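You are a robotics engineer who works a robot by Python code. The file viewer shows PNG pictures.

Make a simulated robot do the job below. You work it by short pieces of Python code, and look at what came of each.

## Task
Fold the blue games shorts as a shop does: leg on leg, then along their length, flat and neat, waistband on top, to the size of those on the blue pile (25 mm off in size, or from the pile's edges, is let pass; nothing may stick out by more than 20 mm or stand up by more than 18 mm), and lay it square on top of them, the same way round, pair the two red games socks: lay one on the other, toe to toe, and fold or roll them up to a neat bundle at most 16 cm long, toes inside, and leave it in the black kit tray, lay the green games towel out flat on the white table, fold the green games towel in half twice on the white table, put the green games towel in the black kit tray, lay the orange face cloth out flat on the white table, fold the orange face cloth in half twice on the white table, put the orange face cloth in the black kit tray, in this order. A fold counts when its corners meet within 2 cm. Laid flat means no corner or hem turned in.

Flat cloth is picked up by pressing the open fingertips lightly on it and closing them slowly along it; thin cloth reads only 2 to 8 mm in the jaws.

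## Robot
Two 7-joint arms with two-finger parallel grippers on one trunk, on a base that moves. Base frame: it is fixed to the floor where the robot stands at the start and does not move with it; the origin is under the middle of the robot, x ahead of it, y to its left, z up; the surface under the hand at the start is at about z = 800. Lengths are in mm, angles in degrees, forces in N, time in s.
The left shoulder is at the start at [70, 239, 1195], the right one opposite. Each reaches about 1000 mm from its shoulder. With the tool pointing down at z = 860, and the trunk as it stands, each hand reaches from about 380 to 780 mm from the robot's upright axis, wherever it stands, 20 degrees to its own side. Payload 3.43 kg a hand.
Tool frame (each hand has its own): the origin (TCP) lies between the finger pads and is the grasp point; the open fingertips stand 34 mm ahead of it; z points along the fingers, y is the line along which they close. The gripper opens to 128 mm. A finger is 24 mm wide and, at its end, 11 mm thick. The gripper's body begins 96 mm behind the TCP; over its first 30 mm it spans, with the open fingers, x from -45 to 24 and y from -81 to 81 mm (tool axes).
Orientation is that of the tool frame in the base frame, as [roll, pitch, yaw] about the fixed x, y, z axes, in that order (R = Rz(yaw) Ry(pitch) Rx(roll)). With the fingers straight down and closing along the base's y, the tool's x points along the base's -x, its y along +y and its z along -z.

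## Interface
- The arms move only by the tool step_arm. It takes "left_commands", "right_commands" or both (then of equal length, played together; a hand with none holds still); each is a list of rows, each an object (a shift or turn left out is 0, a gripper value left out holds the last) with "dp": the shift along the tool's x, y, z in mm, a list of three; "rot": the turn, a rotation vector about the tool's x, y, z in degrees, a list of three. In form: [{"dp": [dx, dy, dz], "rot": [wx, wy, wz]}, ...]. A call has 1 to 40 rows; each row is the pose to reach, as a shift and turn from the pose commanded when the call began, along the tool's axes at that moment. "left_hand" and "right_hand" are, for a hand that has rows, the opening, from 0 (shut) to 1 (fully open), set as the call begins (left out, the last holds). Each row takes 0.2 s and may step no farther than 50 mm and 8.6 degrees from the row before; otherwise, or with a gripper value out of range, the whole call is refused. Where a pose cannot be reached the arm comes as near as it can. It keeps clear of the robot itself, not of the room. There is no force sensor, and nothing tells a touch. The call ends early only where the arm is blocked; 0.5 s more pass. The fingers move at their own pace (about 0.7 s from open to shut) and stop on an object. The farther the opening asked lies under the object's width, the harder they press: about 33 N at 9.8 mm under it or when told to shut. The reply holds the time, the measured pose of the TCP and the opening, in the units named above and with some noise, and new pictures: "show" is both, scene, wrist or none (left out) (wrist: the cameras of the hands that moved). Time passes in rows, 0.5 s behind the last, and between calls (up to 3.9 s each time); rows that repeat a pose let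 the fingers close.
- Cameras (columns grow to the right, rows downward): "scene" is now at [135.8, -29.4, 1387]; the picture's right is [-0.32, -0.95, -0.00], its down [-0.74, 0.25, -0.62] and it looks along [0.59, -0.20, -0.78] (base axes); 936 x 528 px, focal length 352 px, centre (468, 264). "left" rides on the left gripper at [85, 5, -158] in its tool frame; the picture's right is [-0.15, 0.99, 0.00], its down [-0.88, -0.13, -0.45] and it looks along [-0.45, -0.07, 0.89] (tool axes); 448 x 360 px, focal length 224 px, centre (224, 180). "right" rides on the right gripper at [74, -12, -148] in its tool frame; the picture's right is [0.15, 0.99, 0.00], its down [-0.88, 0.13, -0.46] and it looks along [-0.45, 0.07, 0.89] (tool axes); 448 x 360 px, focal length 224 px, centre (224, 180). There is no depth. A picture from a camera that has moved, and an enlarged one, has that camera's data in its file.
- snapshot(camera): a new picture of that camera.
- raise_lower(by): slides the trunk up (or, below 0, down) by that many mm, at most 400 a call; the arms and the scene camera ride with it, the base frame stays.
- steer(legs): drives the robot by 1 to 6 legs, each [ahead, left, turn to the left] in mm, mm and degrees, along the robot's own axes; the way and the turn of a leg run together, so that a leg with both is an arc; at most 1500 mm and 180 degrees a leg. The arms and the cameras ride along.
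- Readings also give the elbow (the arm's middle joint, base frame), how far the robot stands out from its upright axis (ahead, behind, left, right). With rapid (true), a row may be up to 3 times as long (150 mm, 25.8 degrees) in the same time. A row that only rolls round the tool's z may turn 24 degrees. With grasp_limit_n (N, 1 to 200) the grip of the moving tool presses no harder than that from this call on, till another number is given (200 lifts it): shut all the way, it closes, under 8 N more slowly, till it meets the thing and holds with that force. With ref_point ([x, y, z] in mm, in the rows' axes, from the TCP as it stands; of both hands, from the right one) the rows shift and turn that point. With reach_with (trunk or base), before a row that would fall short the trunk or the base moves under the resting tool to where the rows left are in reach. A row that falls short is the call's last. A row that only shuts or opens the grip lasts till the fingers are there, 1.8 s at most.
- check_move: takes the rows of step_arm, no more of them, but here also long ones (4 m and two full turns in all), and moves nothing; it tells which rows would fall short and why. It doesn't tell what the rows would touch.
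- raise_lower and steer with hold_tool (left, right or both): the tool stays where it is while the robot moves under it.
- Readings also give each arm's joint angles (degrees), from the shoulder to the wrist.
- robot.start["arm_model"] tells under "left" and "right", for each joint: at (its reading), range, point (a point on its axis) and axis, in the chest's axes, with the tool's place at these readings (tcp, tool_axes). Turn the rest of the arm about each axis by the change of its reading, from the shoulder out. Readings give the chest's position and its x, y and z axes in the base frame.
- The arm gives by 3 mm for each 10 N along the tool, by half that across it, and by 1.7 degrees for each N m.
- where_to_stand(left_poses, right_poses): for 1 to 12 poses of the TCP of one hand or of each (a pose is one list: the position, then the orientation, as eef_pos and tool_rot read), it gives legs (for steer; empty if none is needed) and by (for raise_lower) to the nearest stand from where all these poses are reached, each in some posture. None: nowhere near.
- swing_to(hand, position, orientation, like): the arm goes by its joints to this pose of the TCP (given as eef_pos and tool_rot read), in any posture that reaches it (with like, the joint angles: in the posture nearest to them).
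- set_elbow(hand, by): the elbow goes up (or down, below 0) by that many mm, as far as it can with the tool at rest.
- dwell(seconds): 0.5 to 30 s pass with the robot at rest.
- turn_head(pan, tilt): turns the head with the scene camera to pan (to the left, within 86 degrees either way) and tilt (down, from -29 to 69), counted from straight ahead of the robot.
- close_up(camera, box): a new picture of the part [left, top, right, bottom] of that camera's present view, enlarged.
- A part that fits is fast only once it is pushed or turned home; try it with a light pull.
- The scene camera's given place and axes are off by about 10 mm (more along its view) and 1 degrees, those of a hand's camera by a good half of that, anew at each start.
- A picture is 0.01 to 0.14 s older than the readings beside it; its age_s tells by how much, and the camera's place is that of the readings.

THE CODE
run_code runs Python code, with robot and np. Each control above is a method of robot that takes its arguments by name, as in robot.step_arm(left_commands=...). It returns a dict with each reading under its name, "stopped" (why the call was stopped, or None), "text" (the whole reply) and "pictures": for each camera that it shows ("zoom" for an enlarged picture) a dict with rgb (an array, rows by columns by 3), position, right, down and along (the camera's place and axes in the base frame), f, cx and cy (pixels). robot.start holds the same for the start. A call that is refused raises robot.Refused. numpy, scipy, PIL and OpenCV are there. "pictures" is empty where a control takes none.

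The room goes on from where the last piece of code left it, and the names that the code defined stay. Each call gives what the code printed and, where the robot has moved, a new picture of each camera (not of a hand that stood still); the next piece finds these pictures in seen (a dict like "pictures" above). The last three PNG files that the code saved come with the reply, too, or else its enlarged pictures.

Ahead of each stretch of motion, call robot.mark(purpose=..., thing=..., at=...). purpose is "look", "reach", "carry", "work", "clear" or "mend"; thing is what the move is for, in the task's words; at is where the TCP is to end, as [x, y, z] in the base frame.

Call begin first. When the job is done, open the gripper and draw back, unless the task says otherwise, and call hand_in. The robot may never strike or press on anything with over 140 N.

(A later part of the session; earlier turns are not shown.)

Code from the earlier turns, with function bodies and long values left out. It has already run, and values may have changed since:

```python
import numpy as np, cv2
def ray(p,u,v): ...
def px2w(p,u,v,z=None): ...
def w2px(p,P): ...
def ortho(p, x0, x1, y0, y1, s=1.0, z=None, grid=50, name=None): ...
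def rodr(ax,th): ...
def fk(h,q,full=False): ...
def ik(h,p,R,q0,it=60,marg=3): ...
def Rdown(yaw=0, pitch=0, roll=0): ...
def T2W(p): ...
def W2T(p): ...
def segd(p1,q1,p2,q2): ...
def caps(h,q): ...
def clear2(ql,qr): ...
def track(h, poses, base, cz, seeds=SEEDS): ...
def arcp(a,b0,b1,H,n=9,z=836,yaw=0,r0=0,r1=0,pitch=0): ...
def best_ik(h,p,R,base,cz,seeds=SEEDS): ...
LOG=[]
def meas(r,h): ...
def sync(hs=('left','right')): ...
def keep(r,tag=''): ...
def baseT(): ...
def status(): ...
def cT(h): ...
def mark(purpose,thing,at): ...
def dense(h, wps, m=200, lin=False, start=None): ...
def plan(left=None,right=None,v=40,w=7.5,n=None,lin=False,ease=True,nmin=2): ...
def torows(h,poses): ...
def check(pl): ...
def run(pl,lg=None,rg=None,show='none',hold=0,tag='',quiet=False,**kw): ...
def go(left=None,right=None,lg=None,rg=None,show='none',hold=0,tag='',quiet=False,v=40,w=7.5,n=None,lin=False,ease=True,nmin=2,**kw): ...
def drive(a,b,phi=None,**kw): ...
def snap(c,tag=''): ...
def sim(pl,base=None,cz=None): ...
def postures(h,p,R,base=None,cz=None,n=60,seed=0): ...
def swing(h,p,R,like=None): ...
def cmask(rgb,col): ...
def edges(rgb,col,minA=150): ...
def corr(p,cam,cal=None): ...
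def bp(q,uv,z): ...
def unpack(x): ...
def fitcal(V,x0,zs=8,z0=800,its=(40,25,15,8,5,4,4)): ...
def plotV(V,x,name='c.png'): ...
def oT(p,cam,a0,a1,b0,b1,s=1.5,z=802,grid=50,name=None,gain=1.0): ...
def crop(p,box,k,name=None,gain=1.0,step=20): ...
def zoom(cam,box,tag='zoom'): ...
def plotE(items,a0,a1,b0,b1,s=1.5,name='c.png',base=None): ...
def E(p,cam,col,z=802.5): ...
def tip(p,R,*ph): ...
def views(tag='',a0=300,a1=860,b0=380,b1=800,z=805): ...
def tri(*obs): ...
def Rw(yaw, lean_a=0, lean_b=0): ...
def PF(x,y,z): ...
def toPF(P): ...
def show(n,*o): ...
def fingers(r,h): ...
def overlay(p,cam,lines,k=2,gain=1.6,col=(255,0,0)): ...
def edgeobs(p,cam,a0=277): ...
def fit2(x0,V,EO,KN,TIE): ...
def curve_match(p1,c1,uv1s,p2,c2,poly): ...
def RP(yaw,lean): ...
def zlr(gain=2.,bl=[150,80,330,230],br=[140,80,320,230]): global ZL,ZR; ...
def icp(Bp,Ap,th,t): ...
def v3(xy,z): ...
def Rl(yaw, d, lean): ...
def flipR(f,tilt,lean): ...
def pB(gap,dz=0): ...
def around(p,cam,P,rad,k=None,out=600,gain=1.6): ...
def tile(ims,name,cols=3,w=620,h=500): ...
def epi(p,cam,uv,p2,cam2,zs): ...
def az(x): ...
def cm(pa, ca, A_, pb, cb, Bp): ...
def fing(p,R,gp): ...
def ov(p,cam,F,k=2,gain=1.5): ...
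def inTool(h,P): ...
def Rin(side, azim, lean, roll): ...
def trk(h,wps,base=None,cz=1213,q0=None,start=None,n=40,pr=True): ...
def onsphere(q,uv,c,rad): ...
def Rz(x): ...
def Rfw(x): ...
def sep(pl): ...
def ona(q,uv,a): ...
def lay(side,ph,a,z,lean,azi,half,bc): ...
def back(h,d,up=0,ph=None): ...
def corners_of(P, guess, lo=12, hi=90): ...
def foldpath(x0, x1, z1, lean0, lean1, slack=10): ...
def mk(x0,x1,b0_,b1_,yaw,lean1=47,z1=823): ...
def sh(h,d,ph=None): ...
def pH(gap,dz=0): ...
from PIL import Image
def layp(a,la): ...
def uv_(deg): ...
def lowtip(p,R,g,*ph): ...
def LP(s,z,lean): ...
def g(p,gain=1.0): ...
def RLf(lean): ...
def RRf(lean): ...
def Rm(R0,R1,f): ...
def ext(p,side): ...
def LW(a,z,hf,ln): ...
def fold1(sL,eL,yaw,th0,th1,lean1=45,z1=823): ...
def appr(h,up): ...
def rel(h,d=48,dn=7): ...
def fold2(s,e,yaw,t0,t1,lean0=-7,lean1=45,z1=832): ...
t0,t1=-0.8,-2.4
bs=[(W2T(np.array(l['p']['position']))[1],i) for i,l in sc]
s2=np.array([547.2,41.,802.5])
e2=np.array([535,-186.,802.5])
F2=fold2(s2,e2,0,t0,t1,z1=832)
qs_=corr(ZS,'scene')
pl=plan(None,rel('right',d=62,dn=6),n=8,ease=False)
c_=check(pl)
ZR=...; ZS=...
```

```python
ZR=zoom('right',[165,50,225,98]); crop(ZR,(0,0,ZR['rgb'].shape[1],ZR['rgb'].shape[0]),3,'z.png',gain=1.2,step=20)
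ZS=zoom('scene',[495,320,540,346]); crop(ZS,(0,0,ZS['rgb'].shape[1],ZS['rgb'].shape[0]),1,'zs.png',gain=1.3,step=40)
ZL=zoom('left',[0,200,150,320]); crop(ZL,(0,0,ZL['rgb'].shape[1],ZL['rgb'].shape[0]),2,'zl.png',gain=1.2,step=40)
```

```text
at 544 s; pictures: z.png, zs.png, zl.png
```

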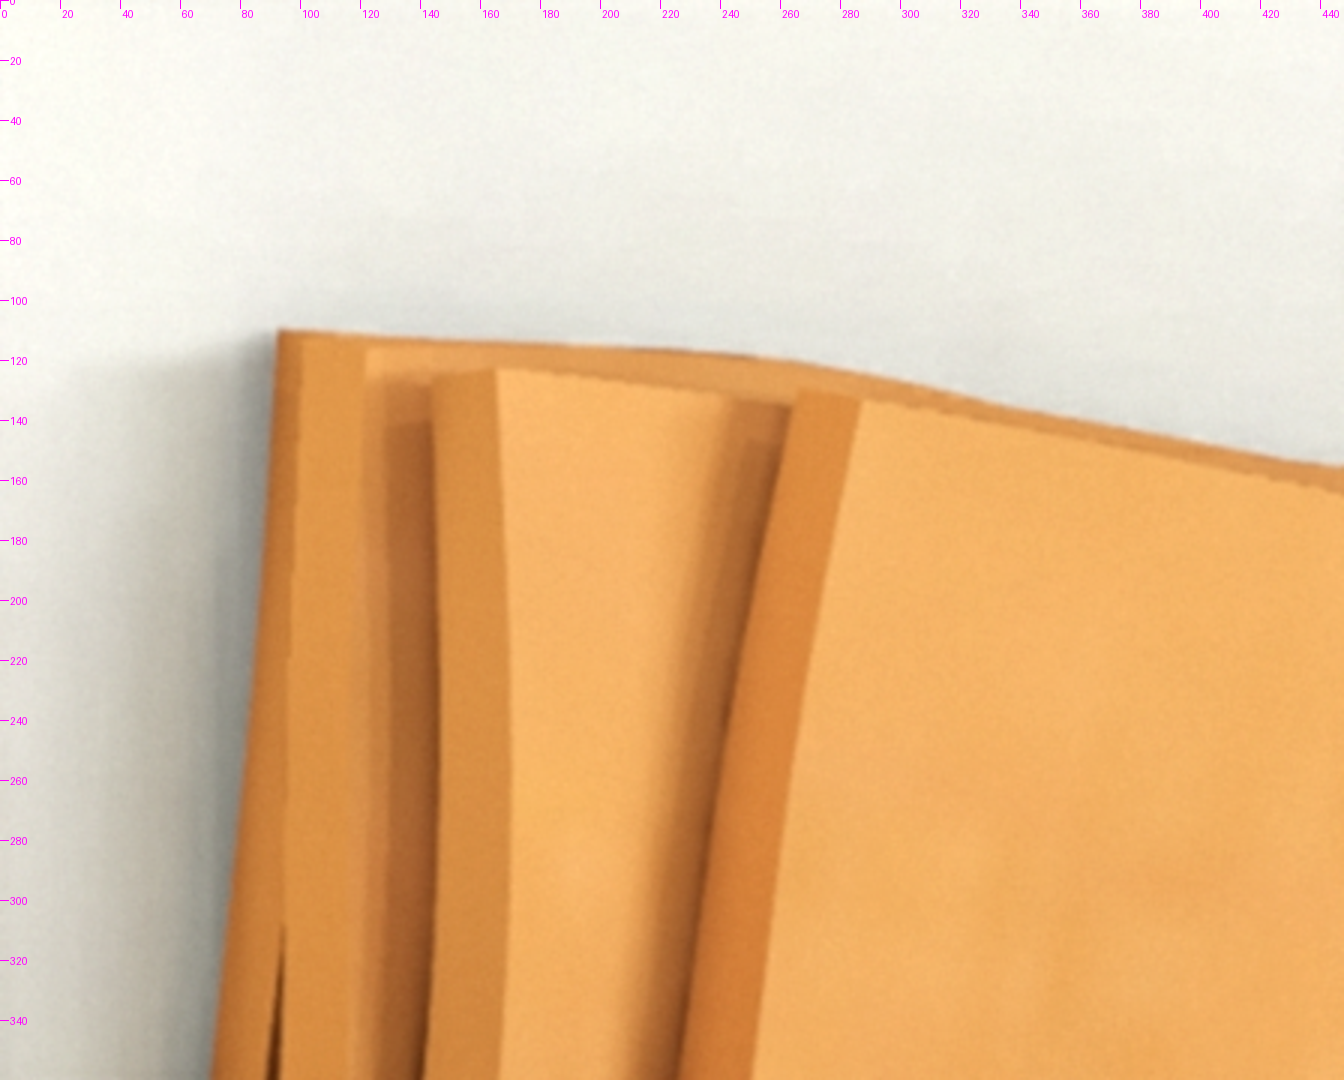

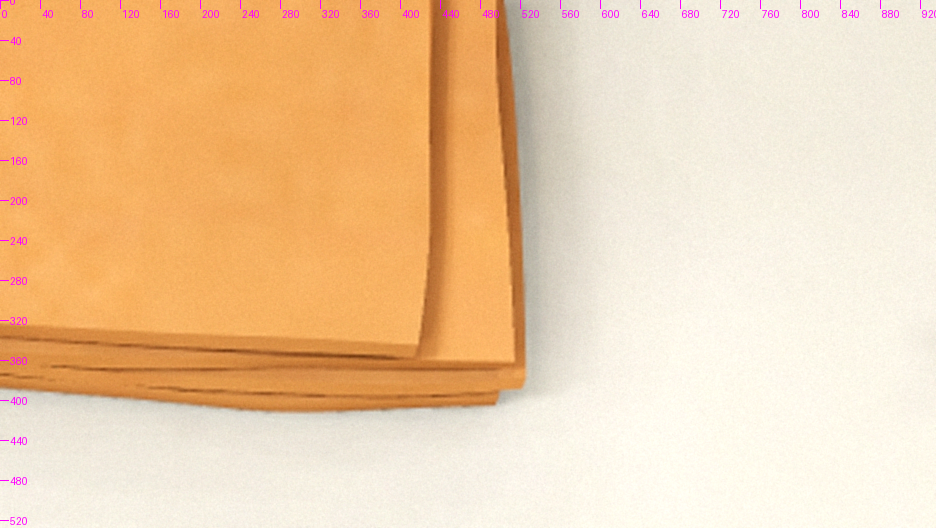

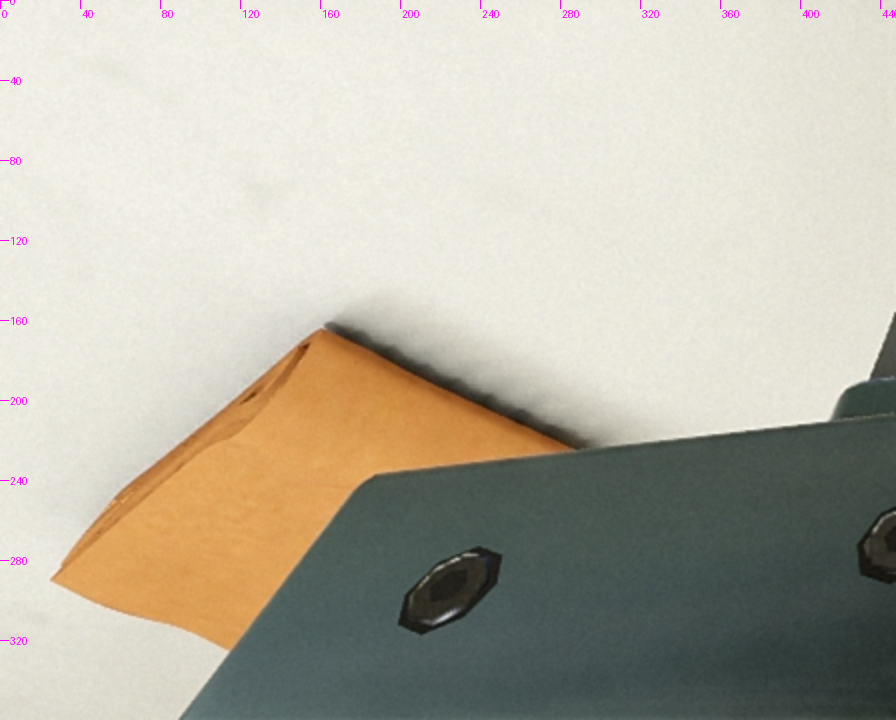

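```python
C=[]
for nm,us,ur in(('L1',(497,398),(104,111)),('L2',(524,382),(111,114)),('L3',(514,367),(155,124)),('L4',(417,351),(277,131))):
    X,e=tri((ZS,'scene',us),(ZR,'right',ur)); C.append(X); print(nm,X.round(1),round(e,1))
C=np.array(C); print(np.linalg.norm(C[:,None]-C[None],axis=-1).round(1)); print(np.linalg.norm(C[:,None,:2]-C[None,:,:2],axis=-1).round(1))
ZR2=zoom('right',[150,150,250,230]); crop(ZR2,(0,0,ZR2['rgb'].shape[1],ZR2['rgb'].shape[0]),2,'z.png',gain=1.3,step=40)
```

```text
L1 [ 461.  -215.7  803.8] 0.7
L2 [ 461.  -218.5  809.4] 0.7
L3 [ 461.  -216.3  815.3] 0.4
L4 [ 460.3 -203.   822.5] 0.5
[[ 0.   6.3 11.6 22.7]
 [ 6.3  0.   6.3 20.3]
 [11.6  6.3  0.  15.2]
 [22.7 20.3 15.2  0. ]]
[[ 0.   2.8  0.7 12.7]
 [ 2.8  0.   2.2 15.5]
 [ 0.7  2.2  0.  13.4]
 [12.7 15.5 13.4  0. ]]
at 544 s; pictures: z.png
```

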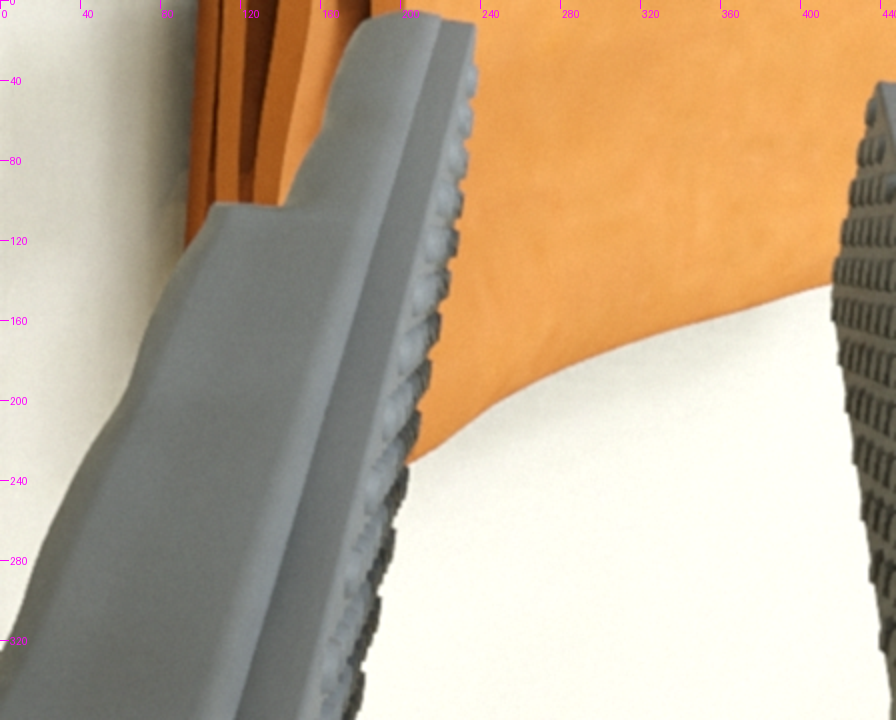

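```python
Rs=Rl(t1,az(90+t1),32)
p,R=cT('right')
wp=[tip([503,-172,858],Rm(R,Rs,0.7),0.45),tip([488,-150,836],Rs,0.75),tip([487,-150,824],Rs,0.92),tip([487,-153,821],Rs,1.0)]
pl=plan(None,wp,v=22)
pe=pl['right'][-1]
pl['right']+= [(pe[0]-np.r_[az(90+t1),0]*d,Rs) for d in(4,8,12)]
print(len(pl['right'])); c_=check(pl)
def look4():
    global ZS,ZR
    ZS=zoom('scene',[440,270,560,345]); oT(ZS,'scene',440,650,-250,-40,s=4.5,z=815,grid=20,name='o.png')
    ZR=zoom('right',[110,50,370,270]); crop(ZR,(0,0,ZR['rgb'].shape[1],ZR['rgb'].shape[0]),2,'z.png',gain=1.2,step=40)
if 'every row' in c_['text']:
    mark('work','orange face cloth, smooth the top layer',pl['right'][-1][0])
    run(pl,rg=0)
    look4()
```

```text
12
every row is in reach
left T [506.1 304.4 955.5] err [ 1.1 -0.6  0.5] rot err 0.4 gap 50.0 q [ 66.  76. -88. 126.  66. -71.  19.] elbow [ 247.6  541.3 1283. ]
right T [ 486.3 -183.1  851.3] err [ 0.6 -0.1  1.5] rot err 0.6 gap 0.3 q [ 45.  44. -81. 117.  62. -53.  70.] elbow [ 350.3 -618.9 1104. ]
t 546.5 base [  48.4 -103.7   -0.7] chest z 1335.1 stopped None
at 546 s; pictures: scene, right, o.png, z.png
```

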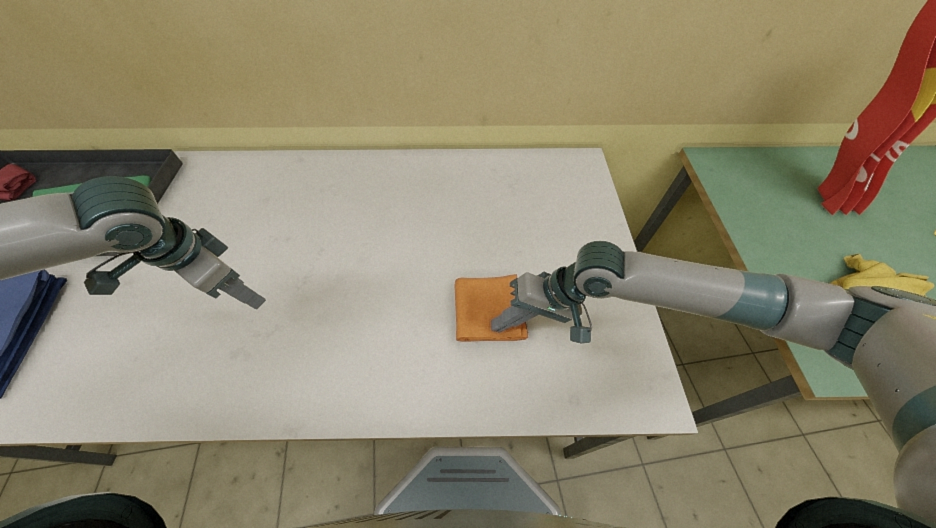

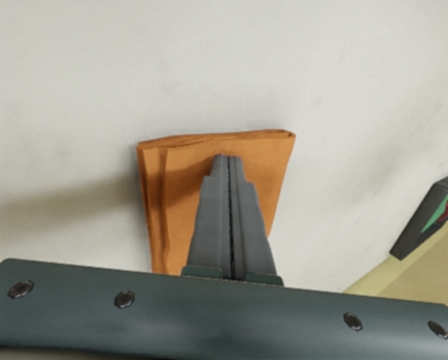

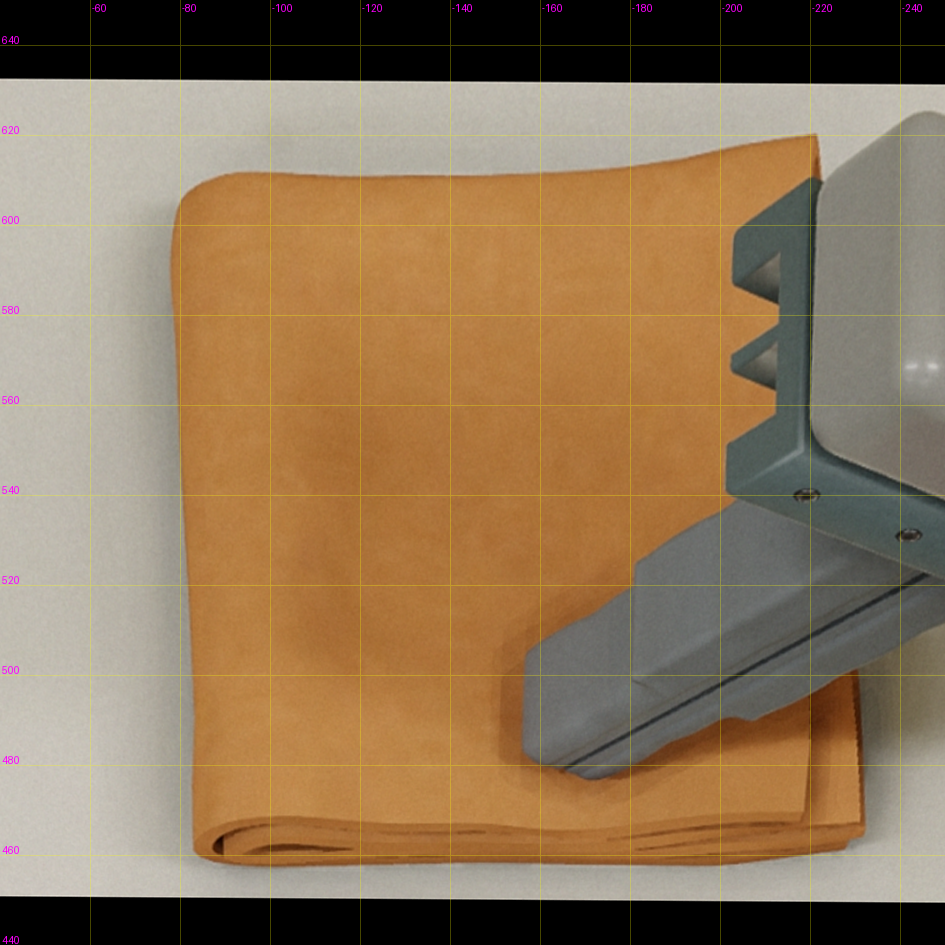

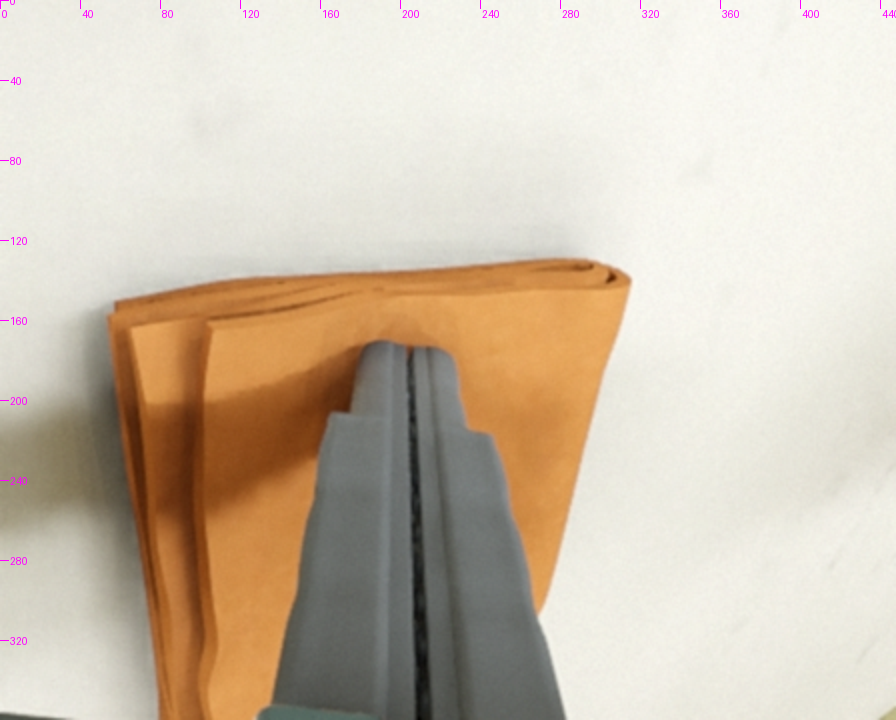

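```python
t3=3.5; u3=np.r_[az(90+t3),0]
def pinch4(a0,bedge,g=46,lean=15,clr=4,z=801.0):
    R=Rl(t3,az(90+t3),lean); o=np.array([a0,bedge,z])-clr*u3
    return tip(o+g/2*R[:,1],R)
P4=pinch4(525,-227)
up4=(P4[0]+[0,0,62],P4[1])
print(P4[0], P4[1].round(2))
pR,RR_=cT('right'); pL,RL_=cT('left')
parkR=(np.array([500,-470,975.]),Rl(10,az(80),35))
wr=[(pR+[0,-3,28],RR_,0.16),(pR+0.5*(parkR[0]-pR)+[0,0,22],Rm(RR_,parkR[1],0.5),0.5),parkR+(0.9,),parkR+(1.0,)]
wl=[(pL+0.45*(up4[0]-pL)+[15,0,8],Rm(RL_,up4[1],0.5),0.5),up4+(1.0,)]
try:
    pl=plan(wl,wr,v=42)
    print(len(pl['left']),sep(pl)); c_=check(pl); sim(pl)
except Exception as ex: print(ex)
R20=Rl(t3,az(90+t3),21)
r=robot.check_move(left_commands=torows('left',[up4,P4,(P4[0]+12*u3,R20)])); print(r['text'])
e,qs=trk('left',[up4,P4,(P4[0]+12*u3,R20)],cz=1335)
# blue table at the left
l=LOG[max(bs)[1]]; q=corr(l['p'],'scene')
print('blue table corner',bp(q,(25,405),760).round(),'its foot',bp(q,(248,463),0).round(),'wall foot',bp(q,(220,212),0).round(),bp(q,(85,395),0).round(),'white leg foot',bp(q,(378,402),0).round())
```

```text
[ 524.4 -217.6  839.8] [[-1.  -0.1 -0. ]
 [-0.1  1.   0.3]
 [-0.   0.3 -1. ]]
17 [474, 452, 424, 398, 387, 385, 387, 387, 381, 376, 373, 366, 353, 329, 293, 265, 255]
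every row is in reach
left ik err 0.2 q end [  62.   -6.  -89.   83.   63. -106.   92.]
right ik err 0.2 q end [ 51.  80. -73. 114. 106. -51.   9.]
clear [101.5 209.8]
left hand would fall short: row 1, 2, 3 (row 1: the arm would meet the other arm; short by 63.0 mm and 5.0 degrees; the last pose is in reach with the trunk moved by -200.0 mm; with reach_with the robot looks for a place from which the rows are in reach)
left err 0.5 n 41
[[  66.   76.  -88.  125.   66.  -71.   19.]
 [  66.   56.  -88.  130.   61.  -85.   46.]
 [  66.   37.  -88.  126.   61.  -96.   65.]
 [  66.   22.  -88.  117.   62. -101.   76.]
 [  65.   10.  -88.  106.   63. -104.   83.]
 [  64.    2.  -88.   96.   63. -105.   87.]
 [  63.   -4.  -88.   87.   63. -106.   90.]
 [  61.   -6.  -89.   82.   62. -105.   92.]
 [  59.   -8.  -94.   74.   60. -104.   89.]]
blue table corner [  84. 1604.  760.] its foot [  49. 1611.    0.] wall foot [1077. 2329.    0.] [ 153. 2327.    0.] white leg foot [ 315. 1235.    0.]
at 546 s; pictures: scene
```

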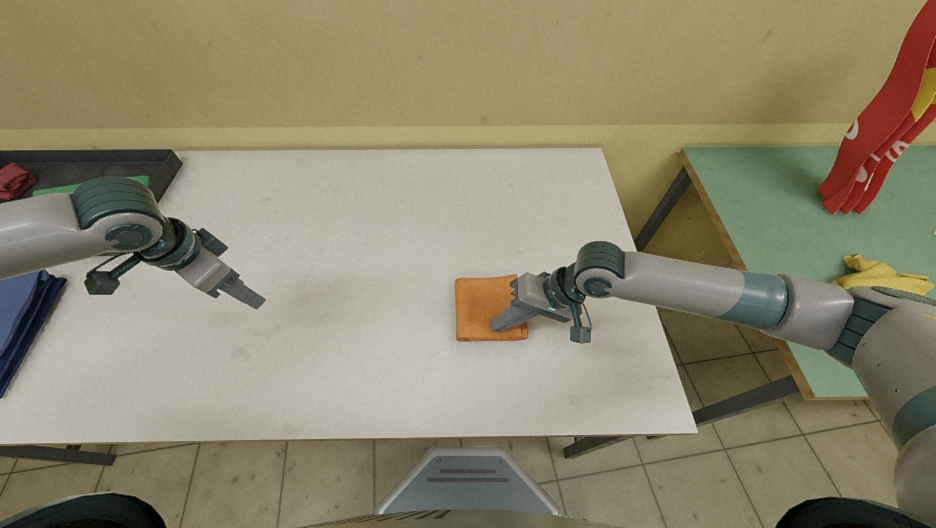

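```python
parkR=(np.array([540,-450,965.]),Rl(0,az(90),36))
wr=[(pR+[0,-2,28],RR_,0.2),(pR+0.45*(parkR[0]-pR)+[0,0,22],Rm(RR_,parkR[1],0.5),0.55),parkR+(1.0,)]
pl=plan(wl,wr,v=42)
print(len(pl['left']),sep(pl)); c_=check(pl); sim(pl)
if 'every row' in c_['text']:
    mark('reach','orange face cloth, open end',up4[0])
    run(pl,lg=46,rg=20)
    ZL=zoom('left',[110,50,370,270]); A=crop(ZL,(0,0,ZL['rgb'].shape[1],ZL['rgb'].shape[0]),2,gain=1.2,step=40)
    ZR=zoom('right',[170,90,320,210]); B=crop(ZR,(0,0,ZR['rgb'].shape[1],ZR['rgb'].shape[0]),2,gain=1.2,step=40)
    Image.fromarray(np.hstack([A,B])).save('z.png')
    oT(ZL,'left',440,650,-270,-60,s=4.5,z=808,grid=20,name='o.png')
    ZS=zoom('scene',[440,270,560,345]); crop(ZS,(0,0,936,528),1,'zs.png',gain=1.2,step=40)
```

```text
17 [474, 452, 423, 394, 370, 357, 350, 345, 337, 324, 309, 295, 279, 264, 248, 236, 232]
every row is in reach
left ik err 0.2 q end [  62.   -6.  -89.   83.   63. -106.   92.]
right ik err 0.3 q end [ 52.  71. -71. 104. 109. -60.  20.]
clear [ 80.5 209.3]
left T [ 524.  -218.4  903.2] err [-0.4 -0.8  1.4] rot err 0.3 gap 45.9 q [  67.   -5.  -94.   86.   69. -101.   96.] elbow [ 510.2   59.5 1167. ]
right T [ 541.3 -451.1  964.5] err [ 1.3 -1.1 -0.5] rot err 0.4 gap 20.2 q [ 52.  71. -70. 106. 108. -60.  20.] elbow [ 248.3 -741.2 1241. ]
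t 551.1 base [  48.4 -103.7   -0.7] chest z 1335.5 stopped None
at 551 s; pictures: scene, right, left, z.png, o.png, zs.png
```

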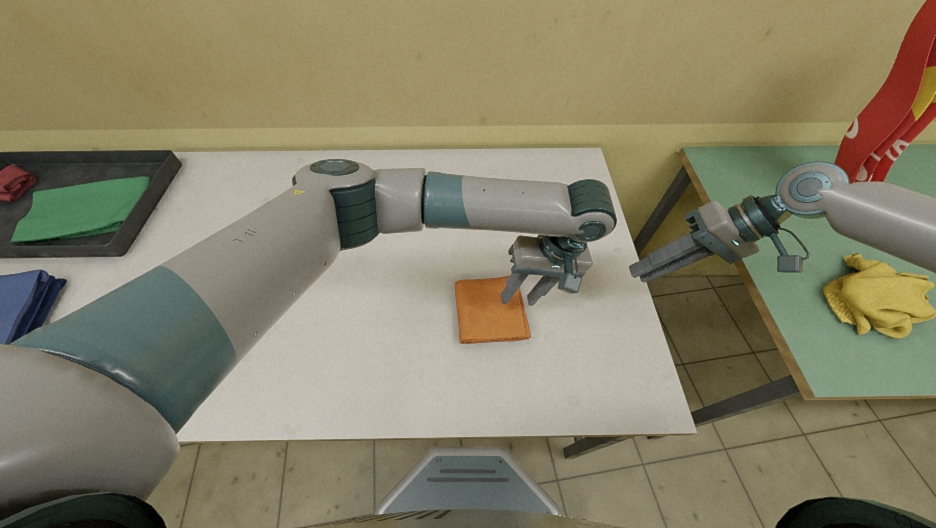

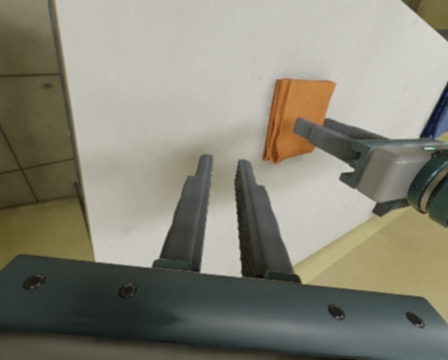

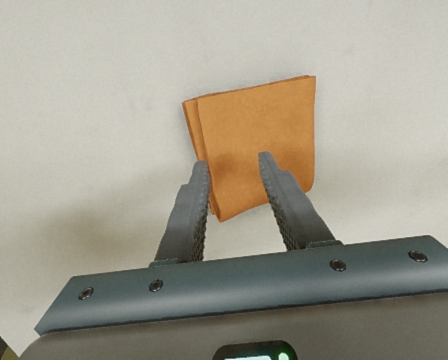

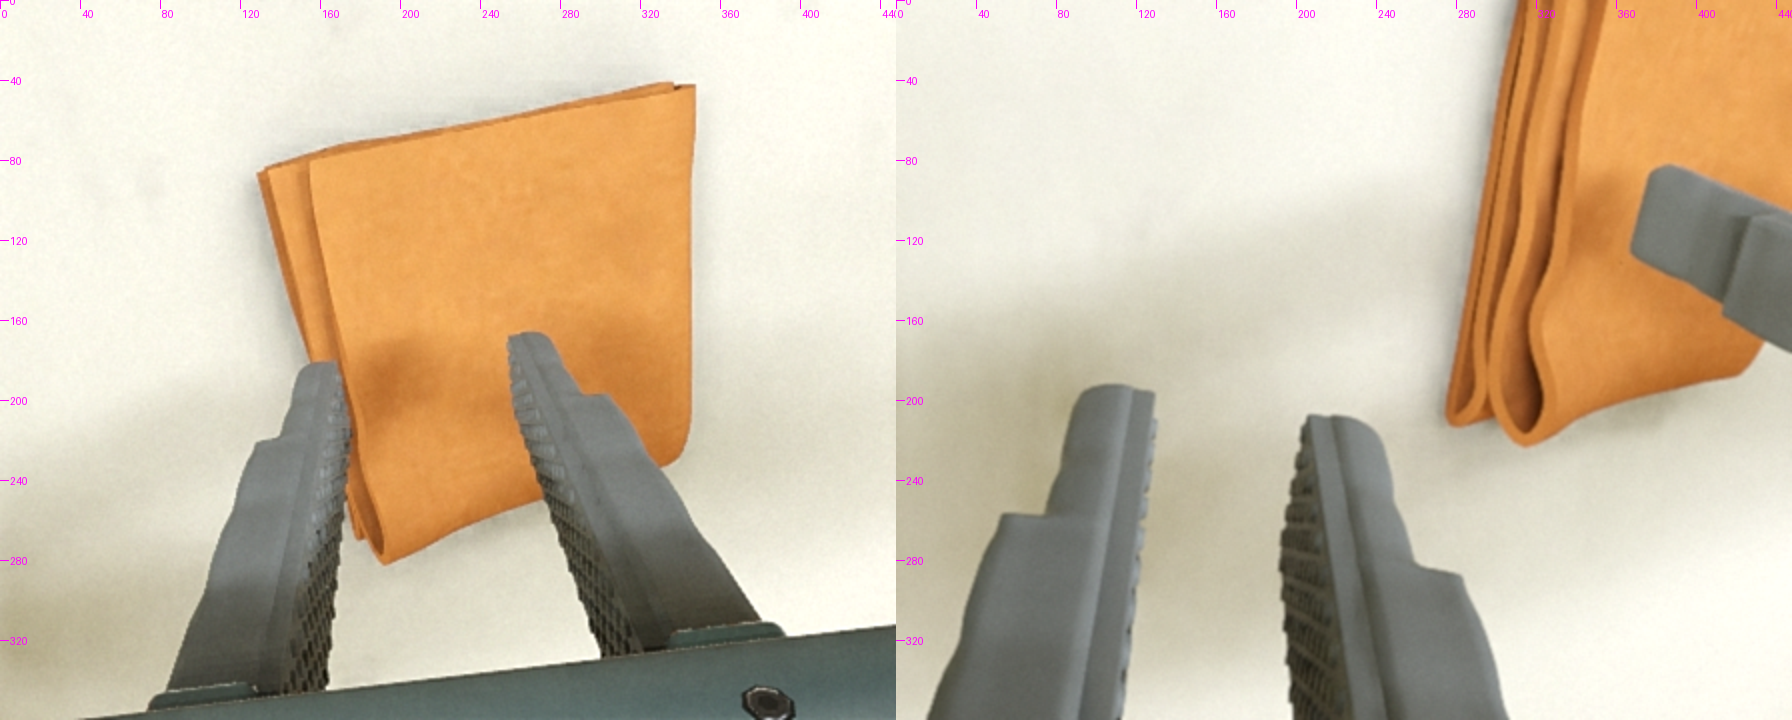

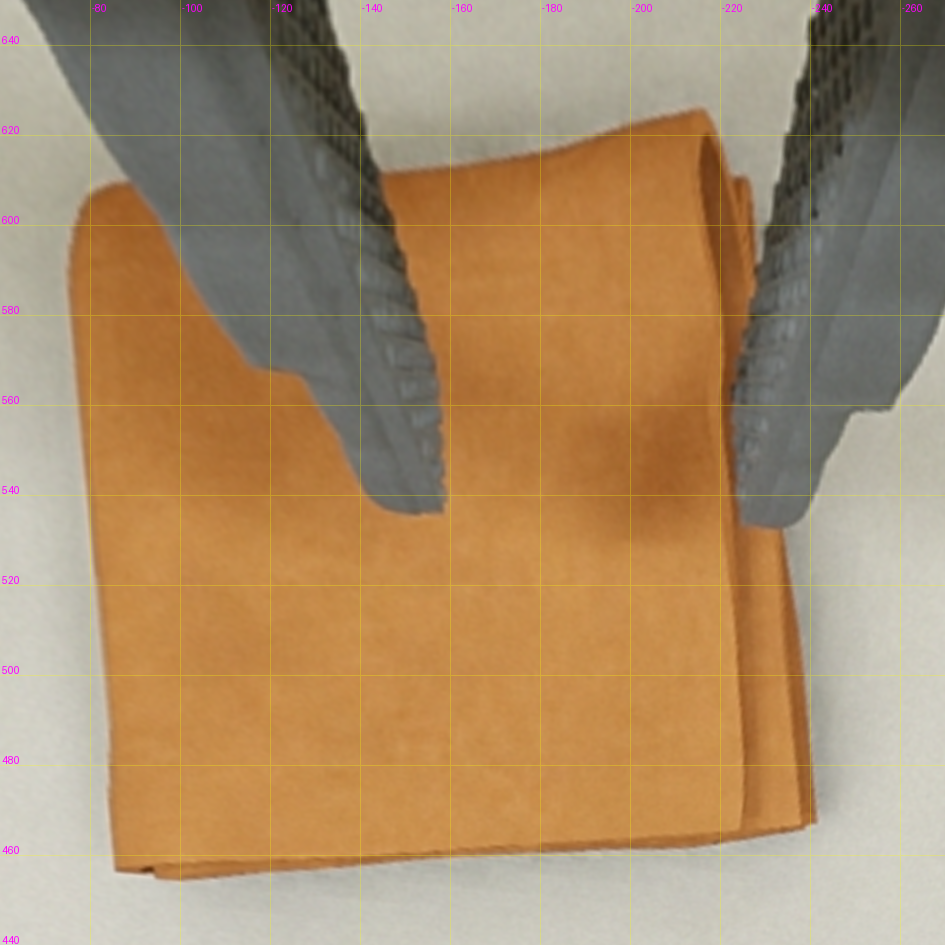

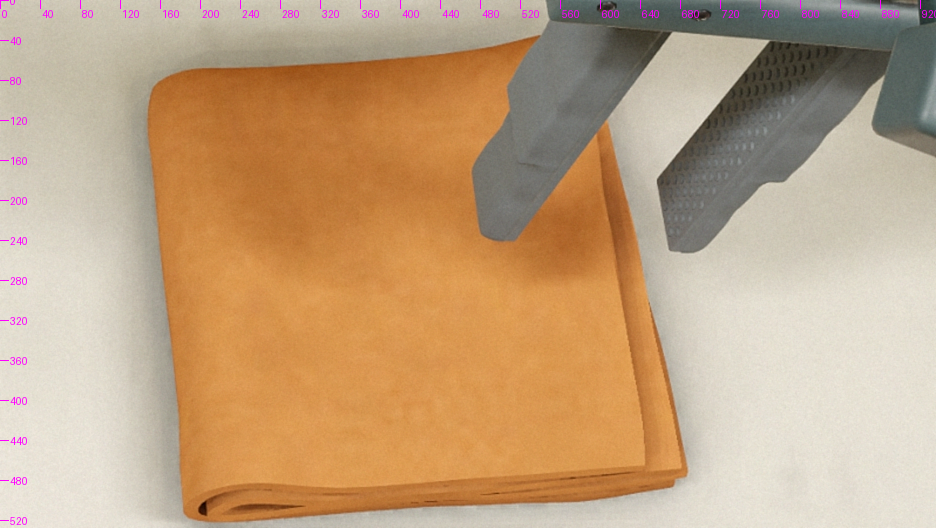

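```python
ZR=zoom('right',[255,70,315,118]); A=crop(ZR,(0,0,448,360),2,gain=1.2,step=20)
ZL=zoom('left',[170,85,230,133]); B=crop(ZL,(0,0,448,360),2,gain=1.2,step=20)
Image.fromarray(np.hstack([A,B])).save('z.png')
ZS=zoom('scene',[500,322,545,348]); crop(ZS,(0,0,936,528),1,'zs.png',gain=1.3,step=40)
ZRw=zoom('right',[240,70,365,170]); crop(ZRw,(0,0,448,360),3,'zr.png',gain=1.2,step=20)
```

```text
at 551 s; pictures: z.png, zs.png, zr.png
```

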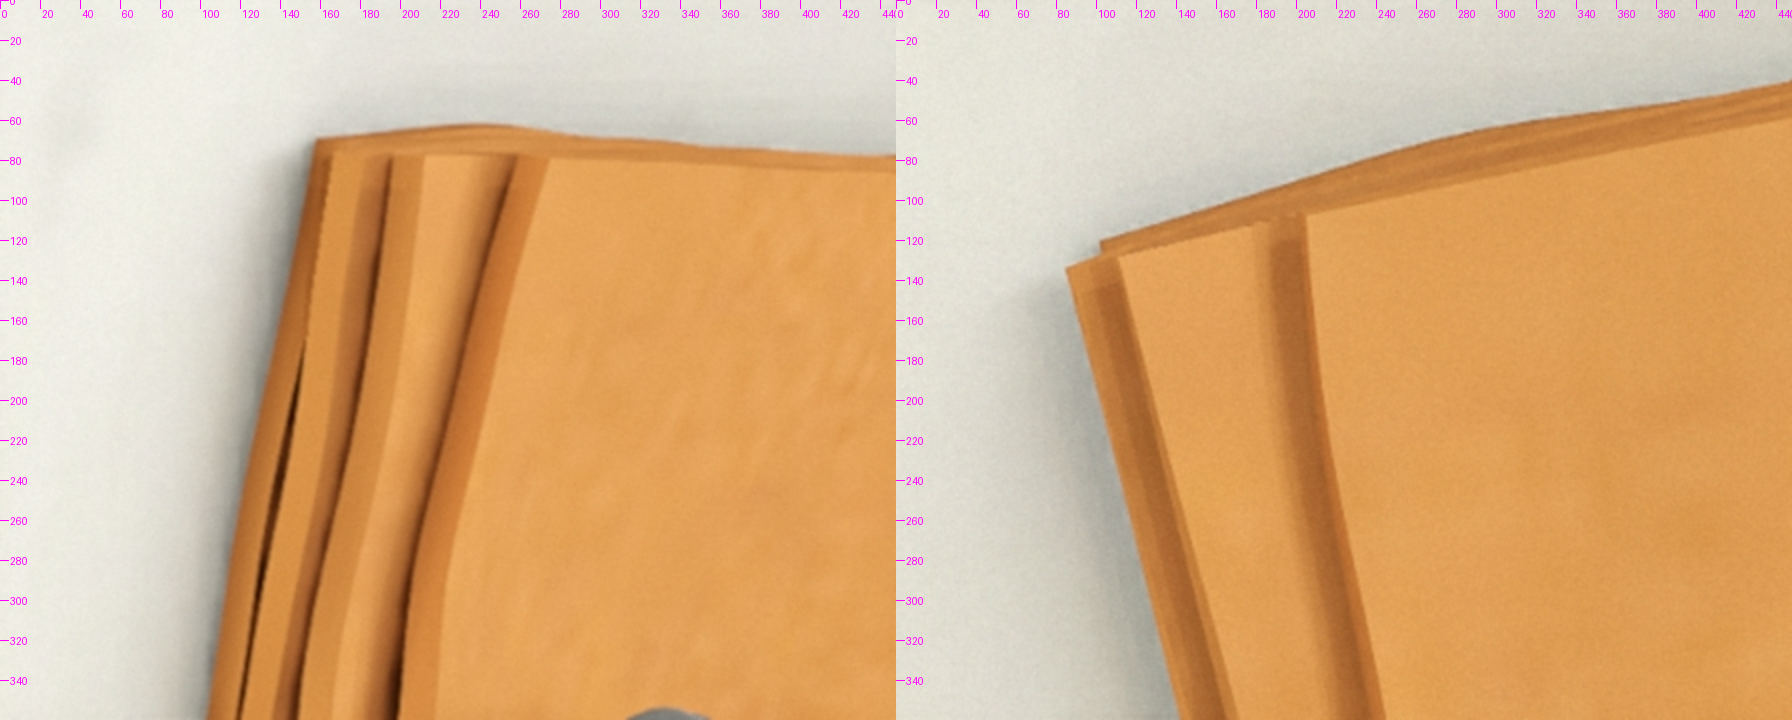

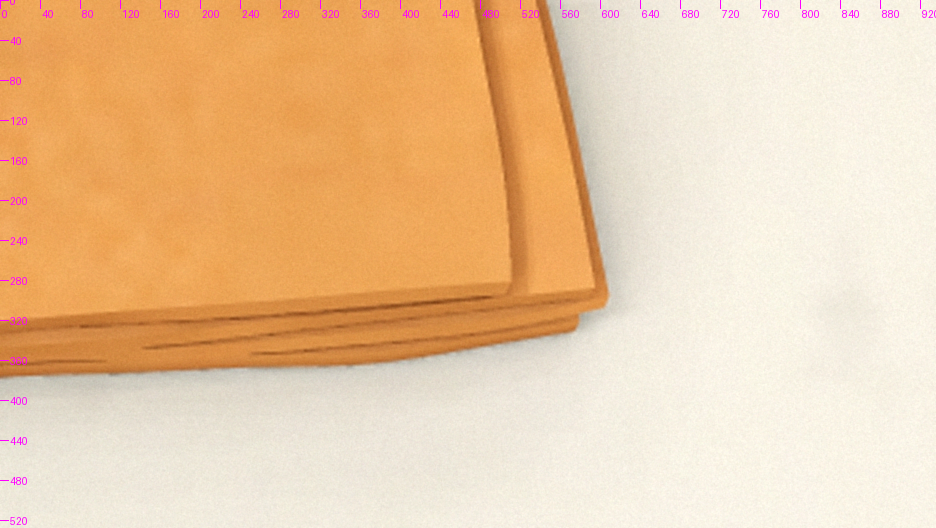

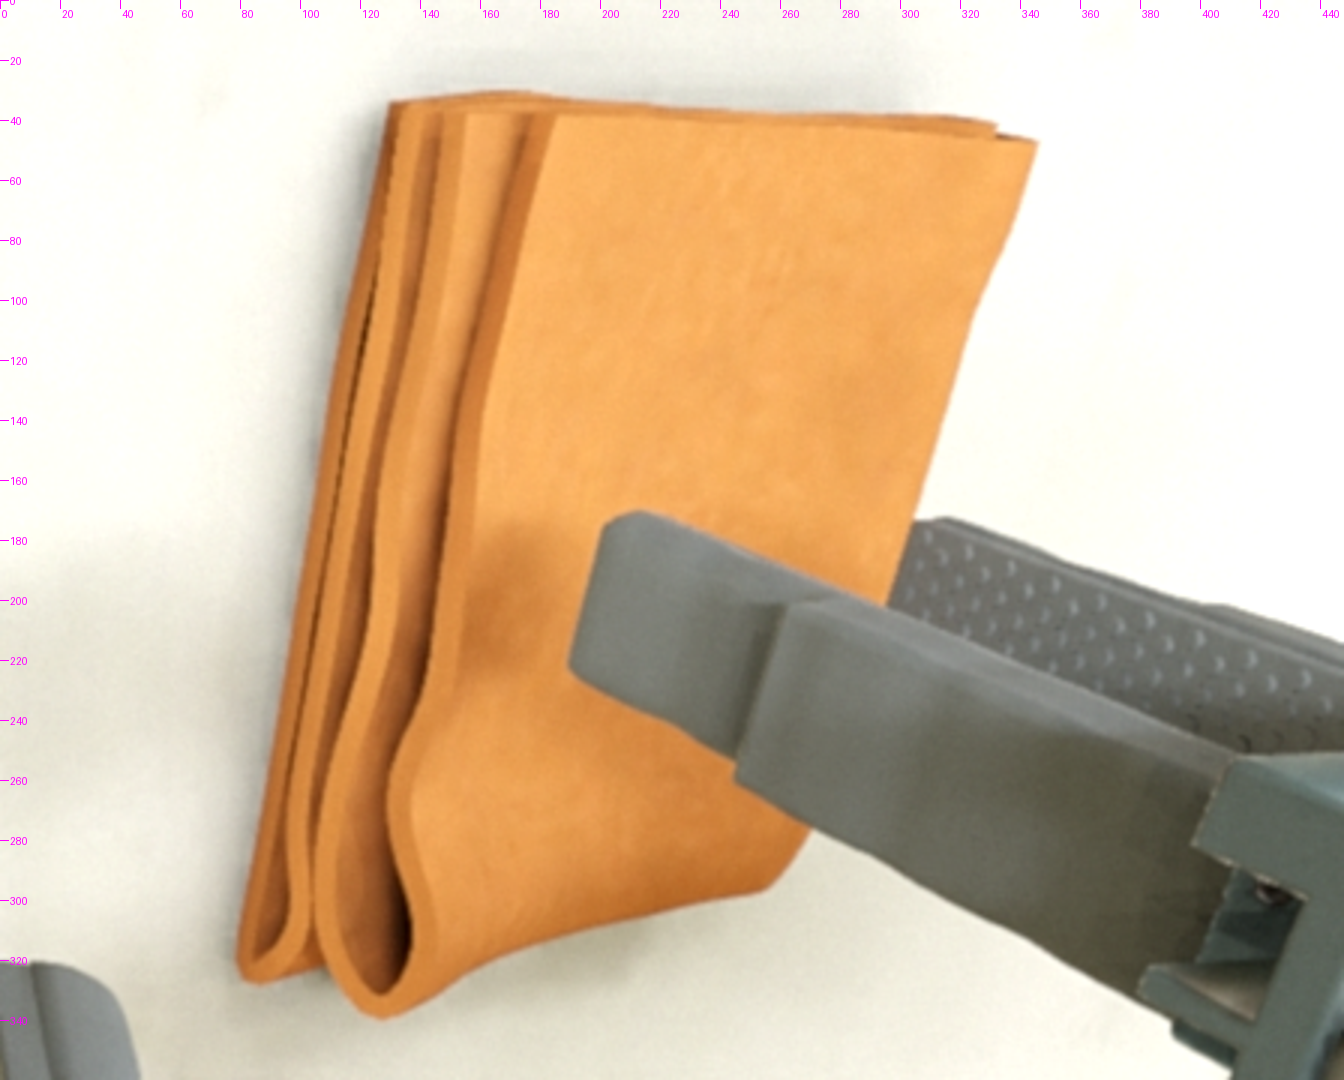

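```python
C=[]
for nm,us,ur,ul in(('L1',(578,323),(165,70),(103,124)),('L2',(606,301),(172,75),(86,134)),('L3',(594,293),(203,78),(110,128)),('L4',(510,288),(266,78),(204,107))):
    X,e=tri((ZS,'scene',us),(ZR,'right',ur),(ZL,'left',ul)); C.append(X); print(nm,X.round(1),round(e,1))
C=np.array(C); print(np.linalg.norm(C[:,None]-C[None],axis=-1).round(1)); print(np.linalg.norm(C[:,None,:2]-C[None,:,:2],axis=-1).round(1))
q=corr(ZRw,'right')
for uv in((130,35),(119,80),(110,125),(103,165),(96,210),(88,260),(80,310)): print(uv,bp(q,uv,800.5).round(1))
for uv in((185,38),(168,100),(158,160),(154,200),(150,230)): print('L4',uv,bp(q,uv,823).round(1))
```

```text
L1 [ 467.1 -239.   803.1] 0.9
L2 [ 467.8 -242.   808.2] 1.1
L3 [ 466.9 -239.3  814.3] 0.9
L4 [ 465.  -227.3  821.3] 0.9
[[ 0.   6.  11.3 21.7]
 [ 6.   0.   6.8 19.9]
 [11.3  6.8  0.  14. ]
 [21.7 19.9 14.   0. ]]
[[ 0.   3.1  0.3 11.9]
 [ 3.1  0.   2.9 15. ]
 [ 0.3  2.9  0.  12.2]
 [11.9 15.  12.2  0. ]]
(130, 35) [ 467.3 -238.7  800.5]
(119, 80) [ 486.9 -238.9  800.5]
(110, 125) [ 507.3 -237.8  800.5]
(103, 165) [ 526.4 -236.   800.5]
(96, 210) [ 549.1 -233.2  800.5]
(88, 260) [ 575.9 -230.1  800.5]
(80, 310) [ 604.6 -226.8  800.5]
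L4 (185, 38) [ 464.6 -227.8  823. ]
L4 (168, 100) [ 491.1 -228.2  823. ]
L4 (158, 160) [ 518.3 -223.9  823. ]
L4 (154, 200) [ 537.8 -218.7  823. ]
L4 (150, 230) [ 553.1 -215.5  823. ]
at 551 s; pictures: none, as the robot has not moved
```

```python
t3=5.0; u3=np.r_[az(90+t3),0]
P4=pinch4(524,-236+0.8,g=46,lean=15,clr=4.5,z=800.3)
pl=plan([(P4[0]+[0,-2,28],P4[1],0.55),P4+(1.0,)],None,v=18)
c_=check(pl)
def look5():
    global ZL,ZR,ZS
    ZL=zoom('left',[130,60,340,240]); A=crop(ZL,(0,0,ZL['rgb'].shape[1],ZL['rgb'].shape[0]),2,gain=1.2,step=40)
    ZR=zoom('right',[240,70,365,170]); B=crop(ZR,(0,0,448,360),2,gain=1.2,step=40)
    Image.fromarray(np.hstack([A,B])).save('z.png')
    ZS=zoom('scene',[440,275,570,350]); crop(ZS,(0,0,936,528),1,'zs.png',gain=1.2,step=40)
if 'every row' in c_['text']:
    mark('reach','orange face cloth, open end',P4[0])
    run(pl,hold=1)
    look5()
```

```text
every row is in reach
left T [ 523.3 -227.5  841.6] err [ 0.1 -1.1  2.5] rot err 0.4 gap 45.9 q [ 63.  -7. -98.  77.  66. -96.  94.] elbow [ 492.4   42.8 1139. ]
right T [ 541.3 -450.3  965.5] err [ 1.3 -0.3  0.5] rot err 0.4 gap 20.2 q [ 52.  71. -70. 106. 108. -60.  20.] elbow [ 248.3 -741.2 1241. ]
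t 552.5 base [  48.4 -103.7   -0.7] chest z 1335.2 stopped None
at 552 s; pictures: scene, left, z.png, zs.png
```

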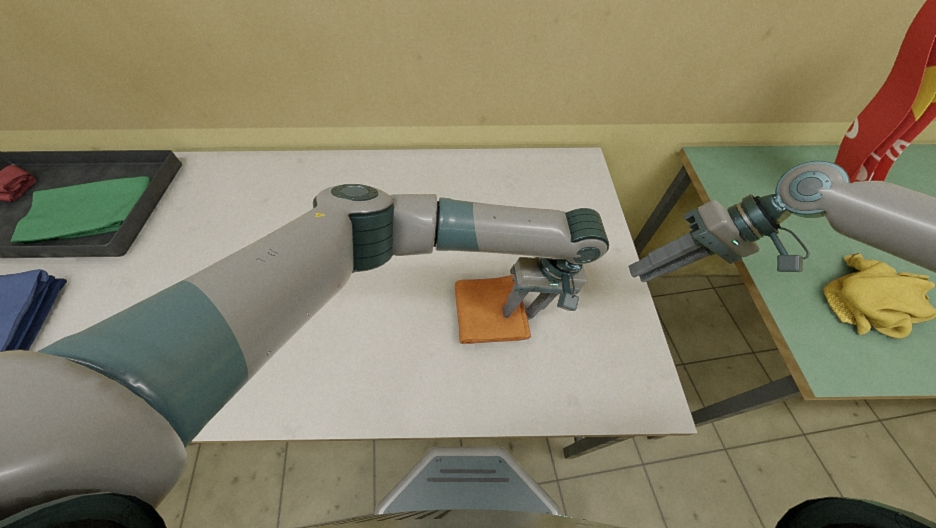

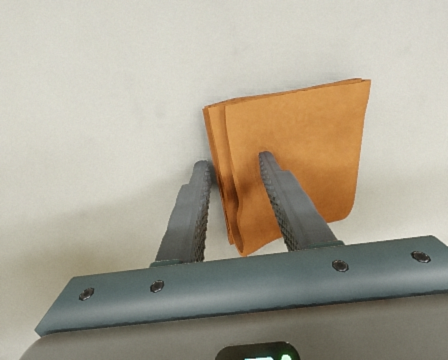

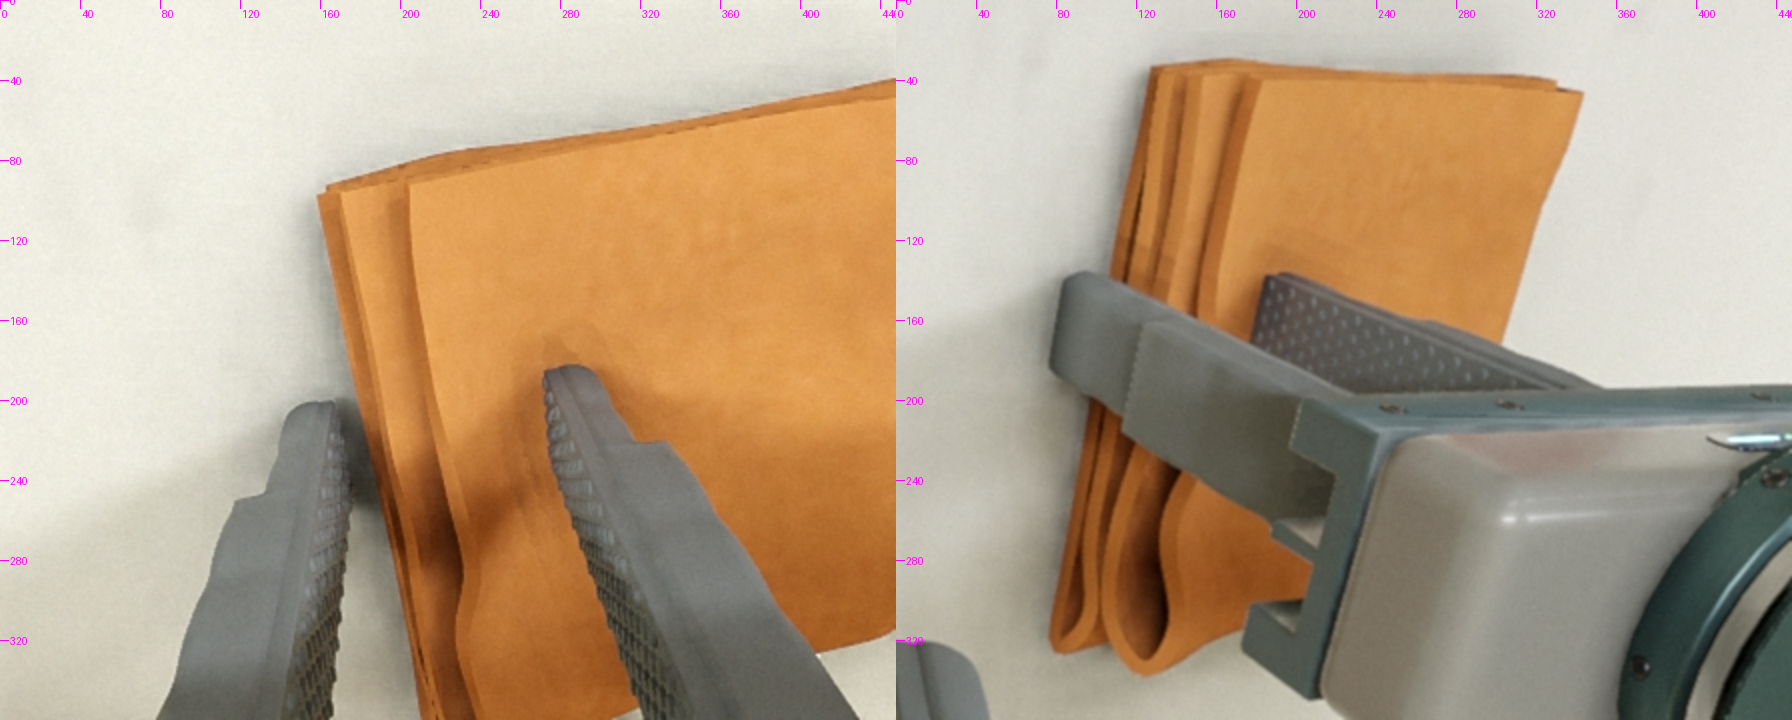

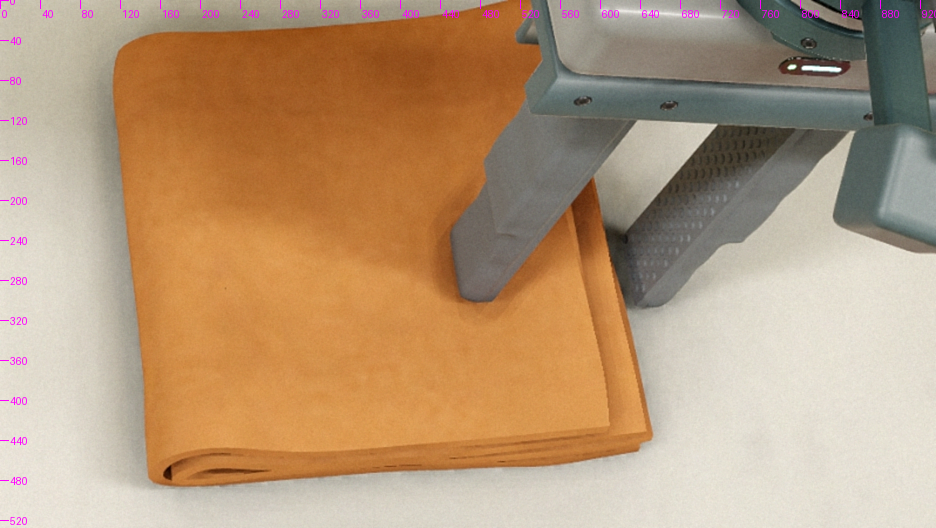

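```python
p,R=cT('left'); I=p+34*R[:,2]+23*R[:,1]
print(I)
ps=[]
for k in range(1,9):
    g_=max(46-3.6*k,20); ln=15+7*(46-g_)/26
    ps.append(lowtip(I+[0,0,-0.8],Rl(t3,az(90+t3),ln),g_))
pl={'left':ps}; c_=check(pl)
if 'every row' in c_['text']:
    mark('work','orange face cloth, open end',ps[-1][0])
    run(pl,lg=0,grasp_limit_n=7)
    look5()
```

```text
[ 520.5 -195.4  812.2]
every row is in reach
left T [ 522.4 -217.9  840.8] err [-0.  -0.5  1.6] rot err 0.4 gap 21.6 q [  63.  -10. -100.   73.   67. -101.   93.] elbow [ 488.4   22.4 1142. ]
right T [ 541.1 -450.4  965.1] err [ 1.1 -0.4  0.1] rot err 0.4 gap 20.2 q [ 52.  71. -70. 106. 108. -60.  20.] elbow [ 248.3 -741.2 1241. ]
t 554.5 base [  48.4 -103.6   -0.7] chest z 1335.1 stopped None
at 555 s; pictures: scene, left, z.png, zs.png
```

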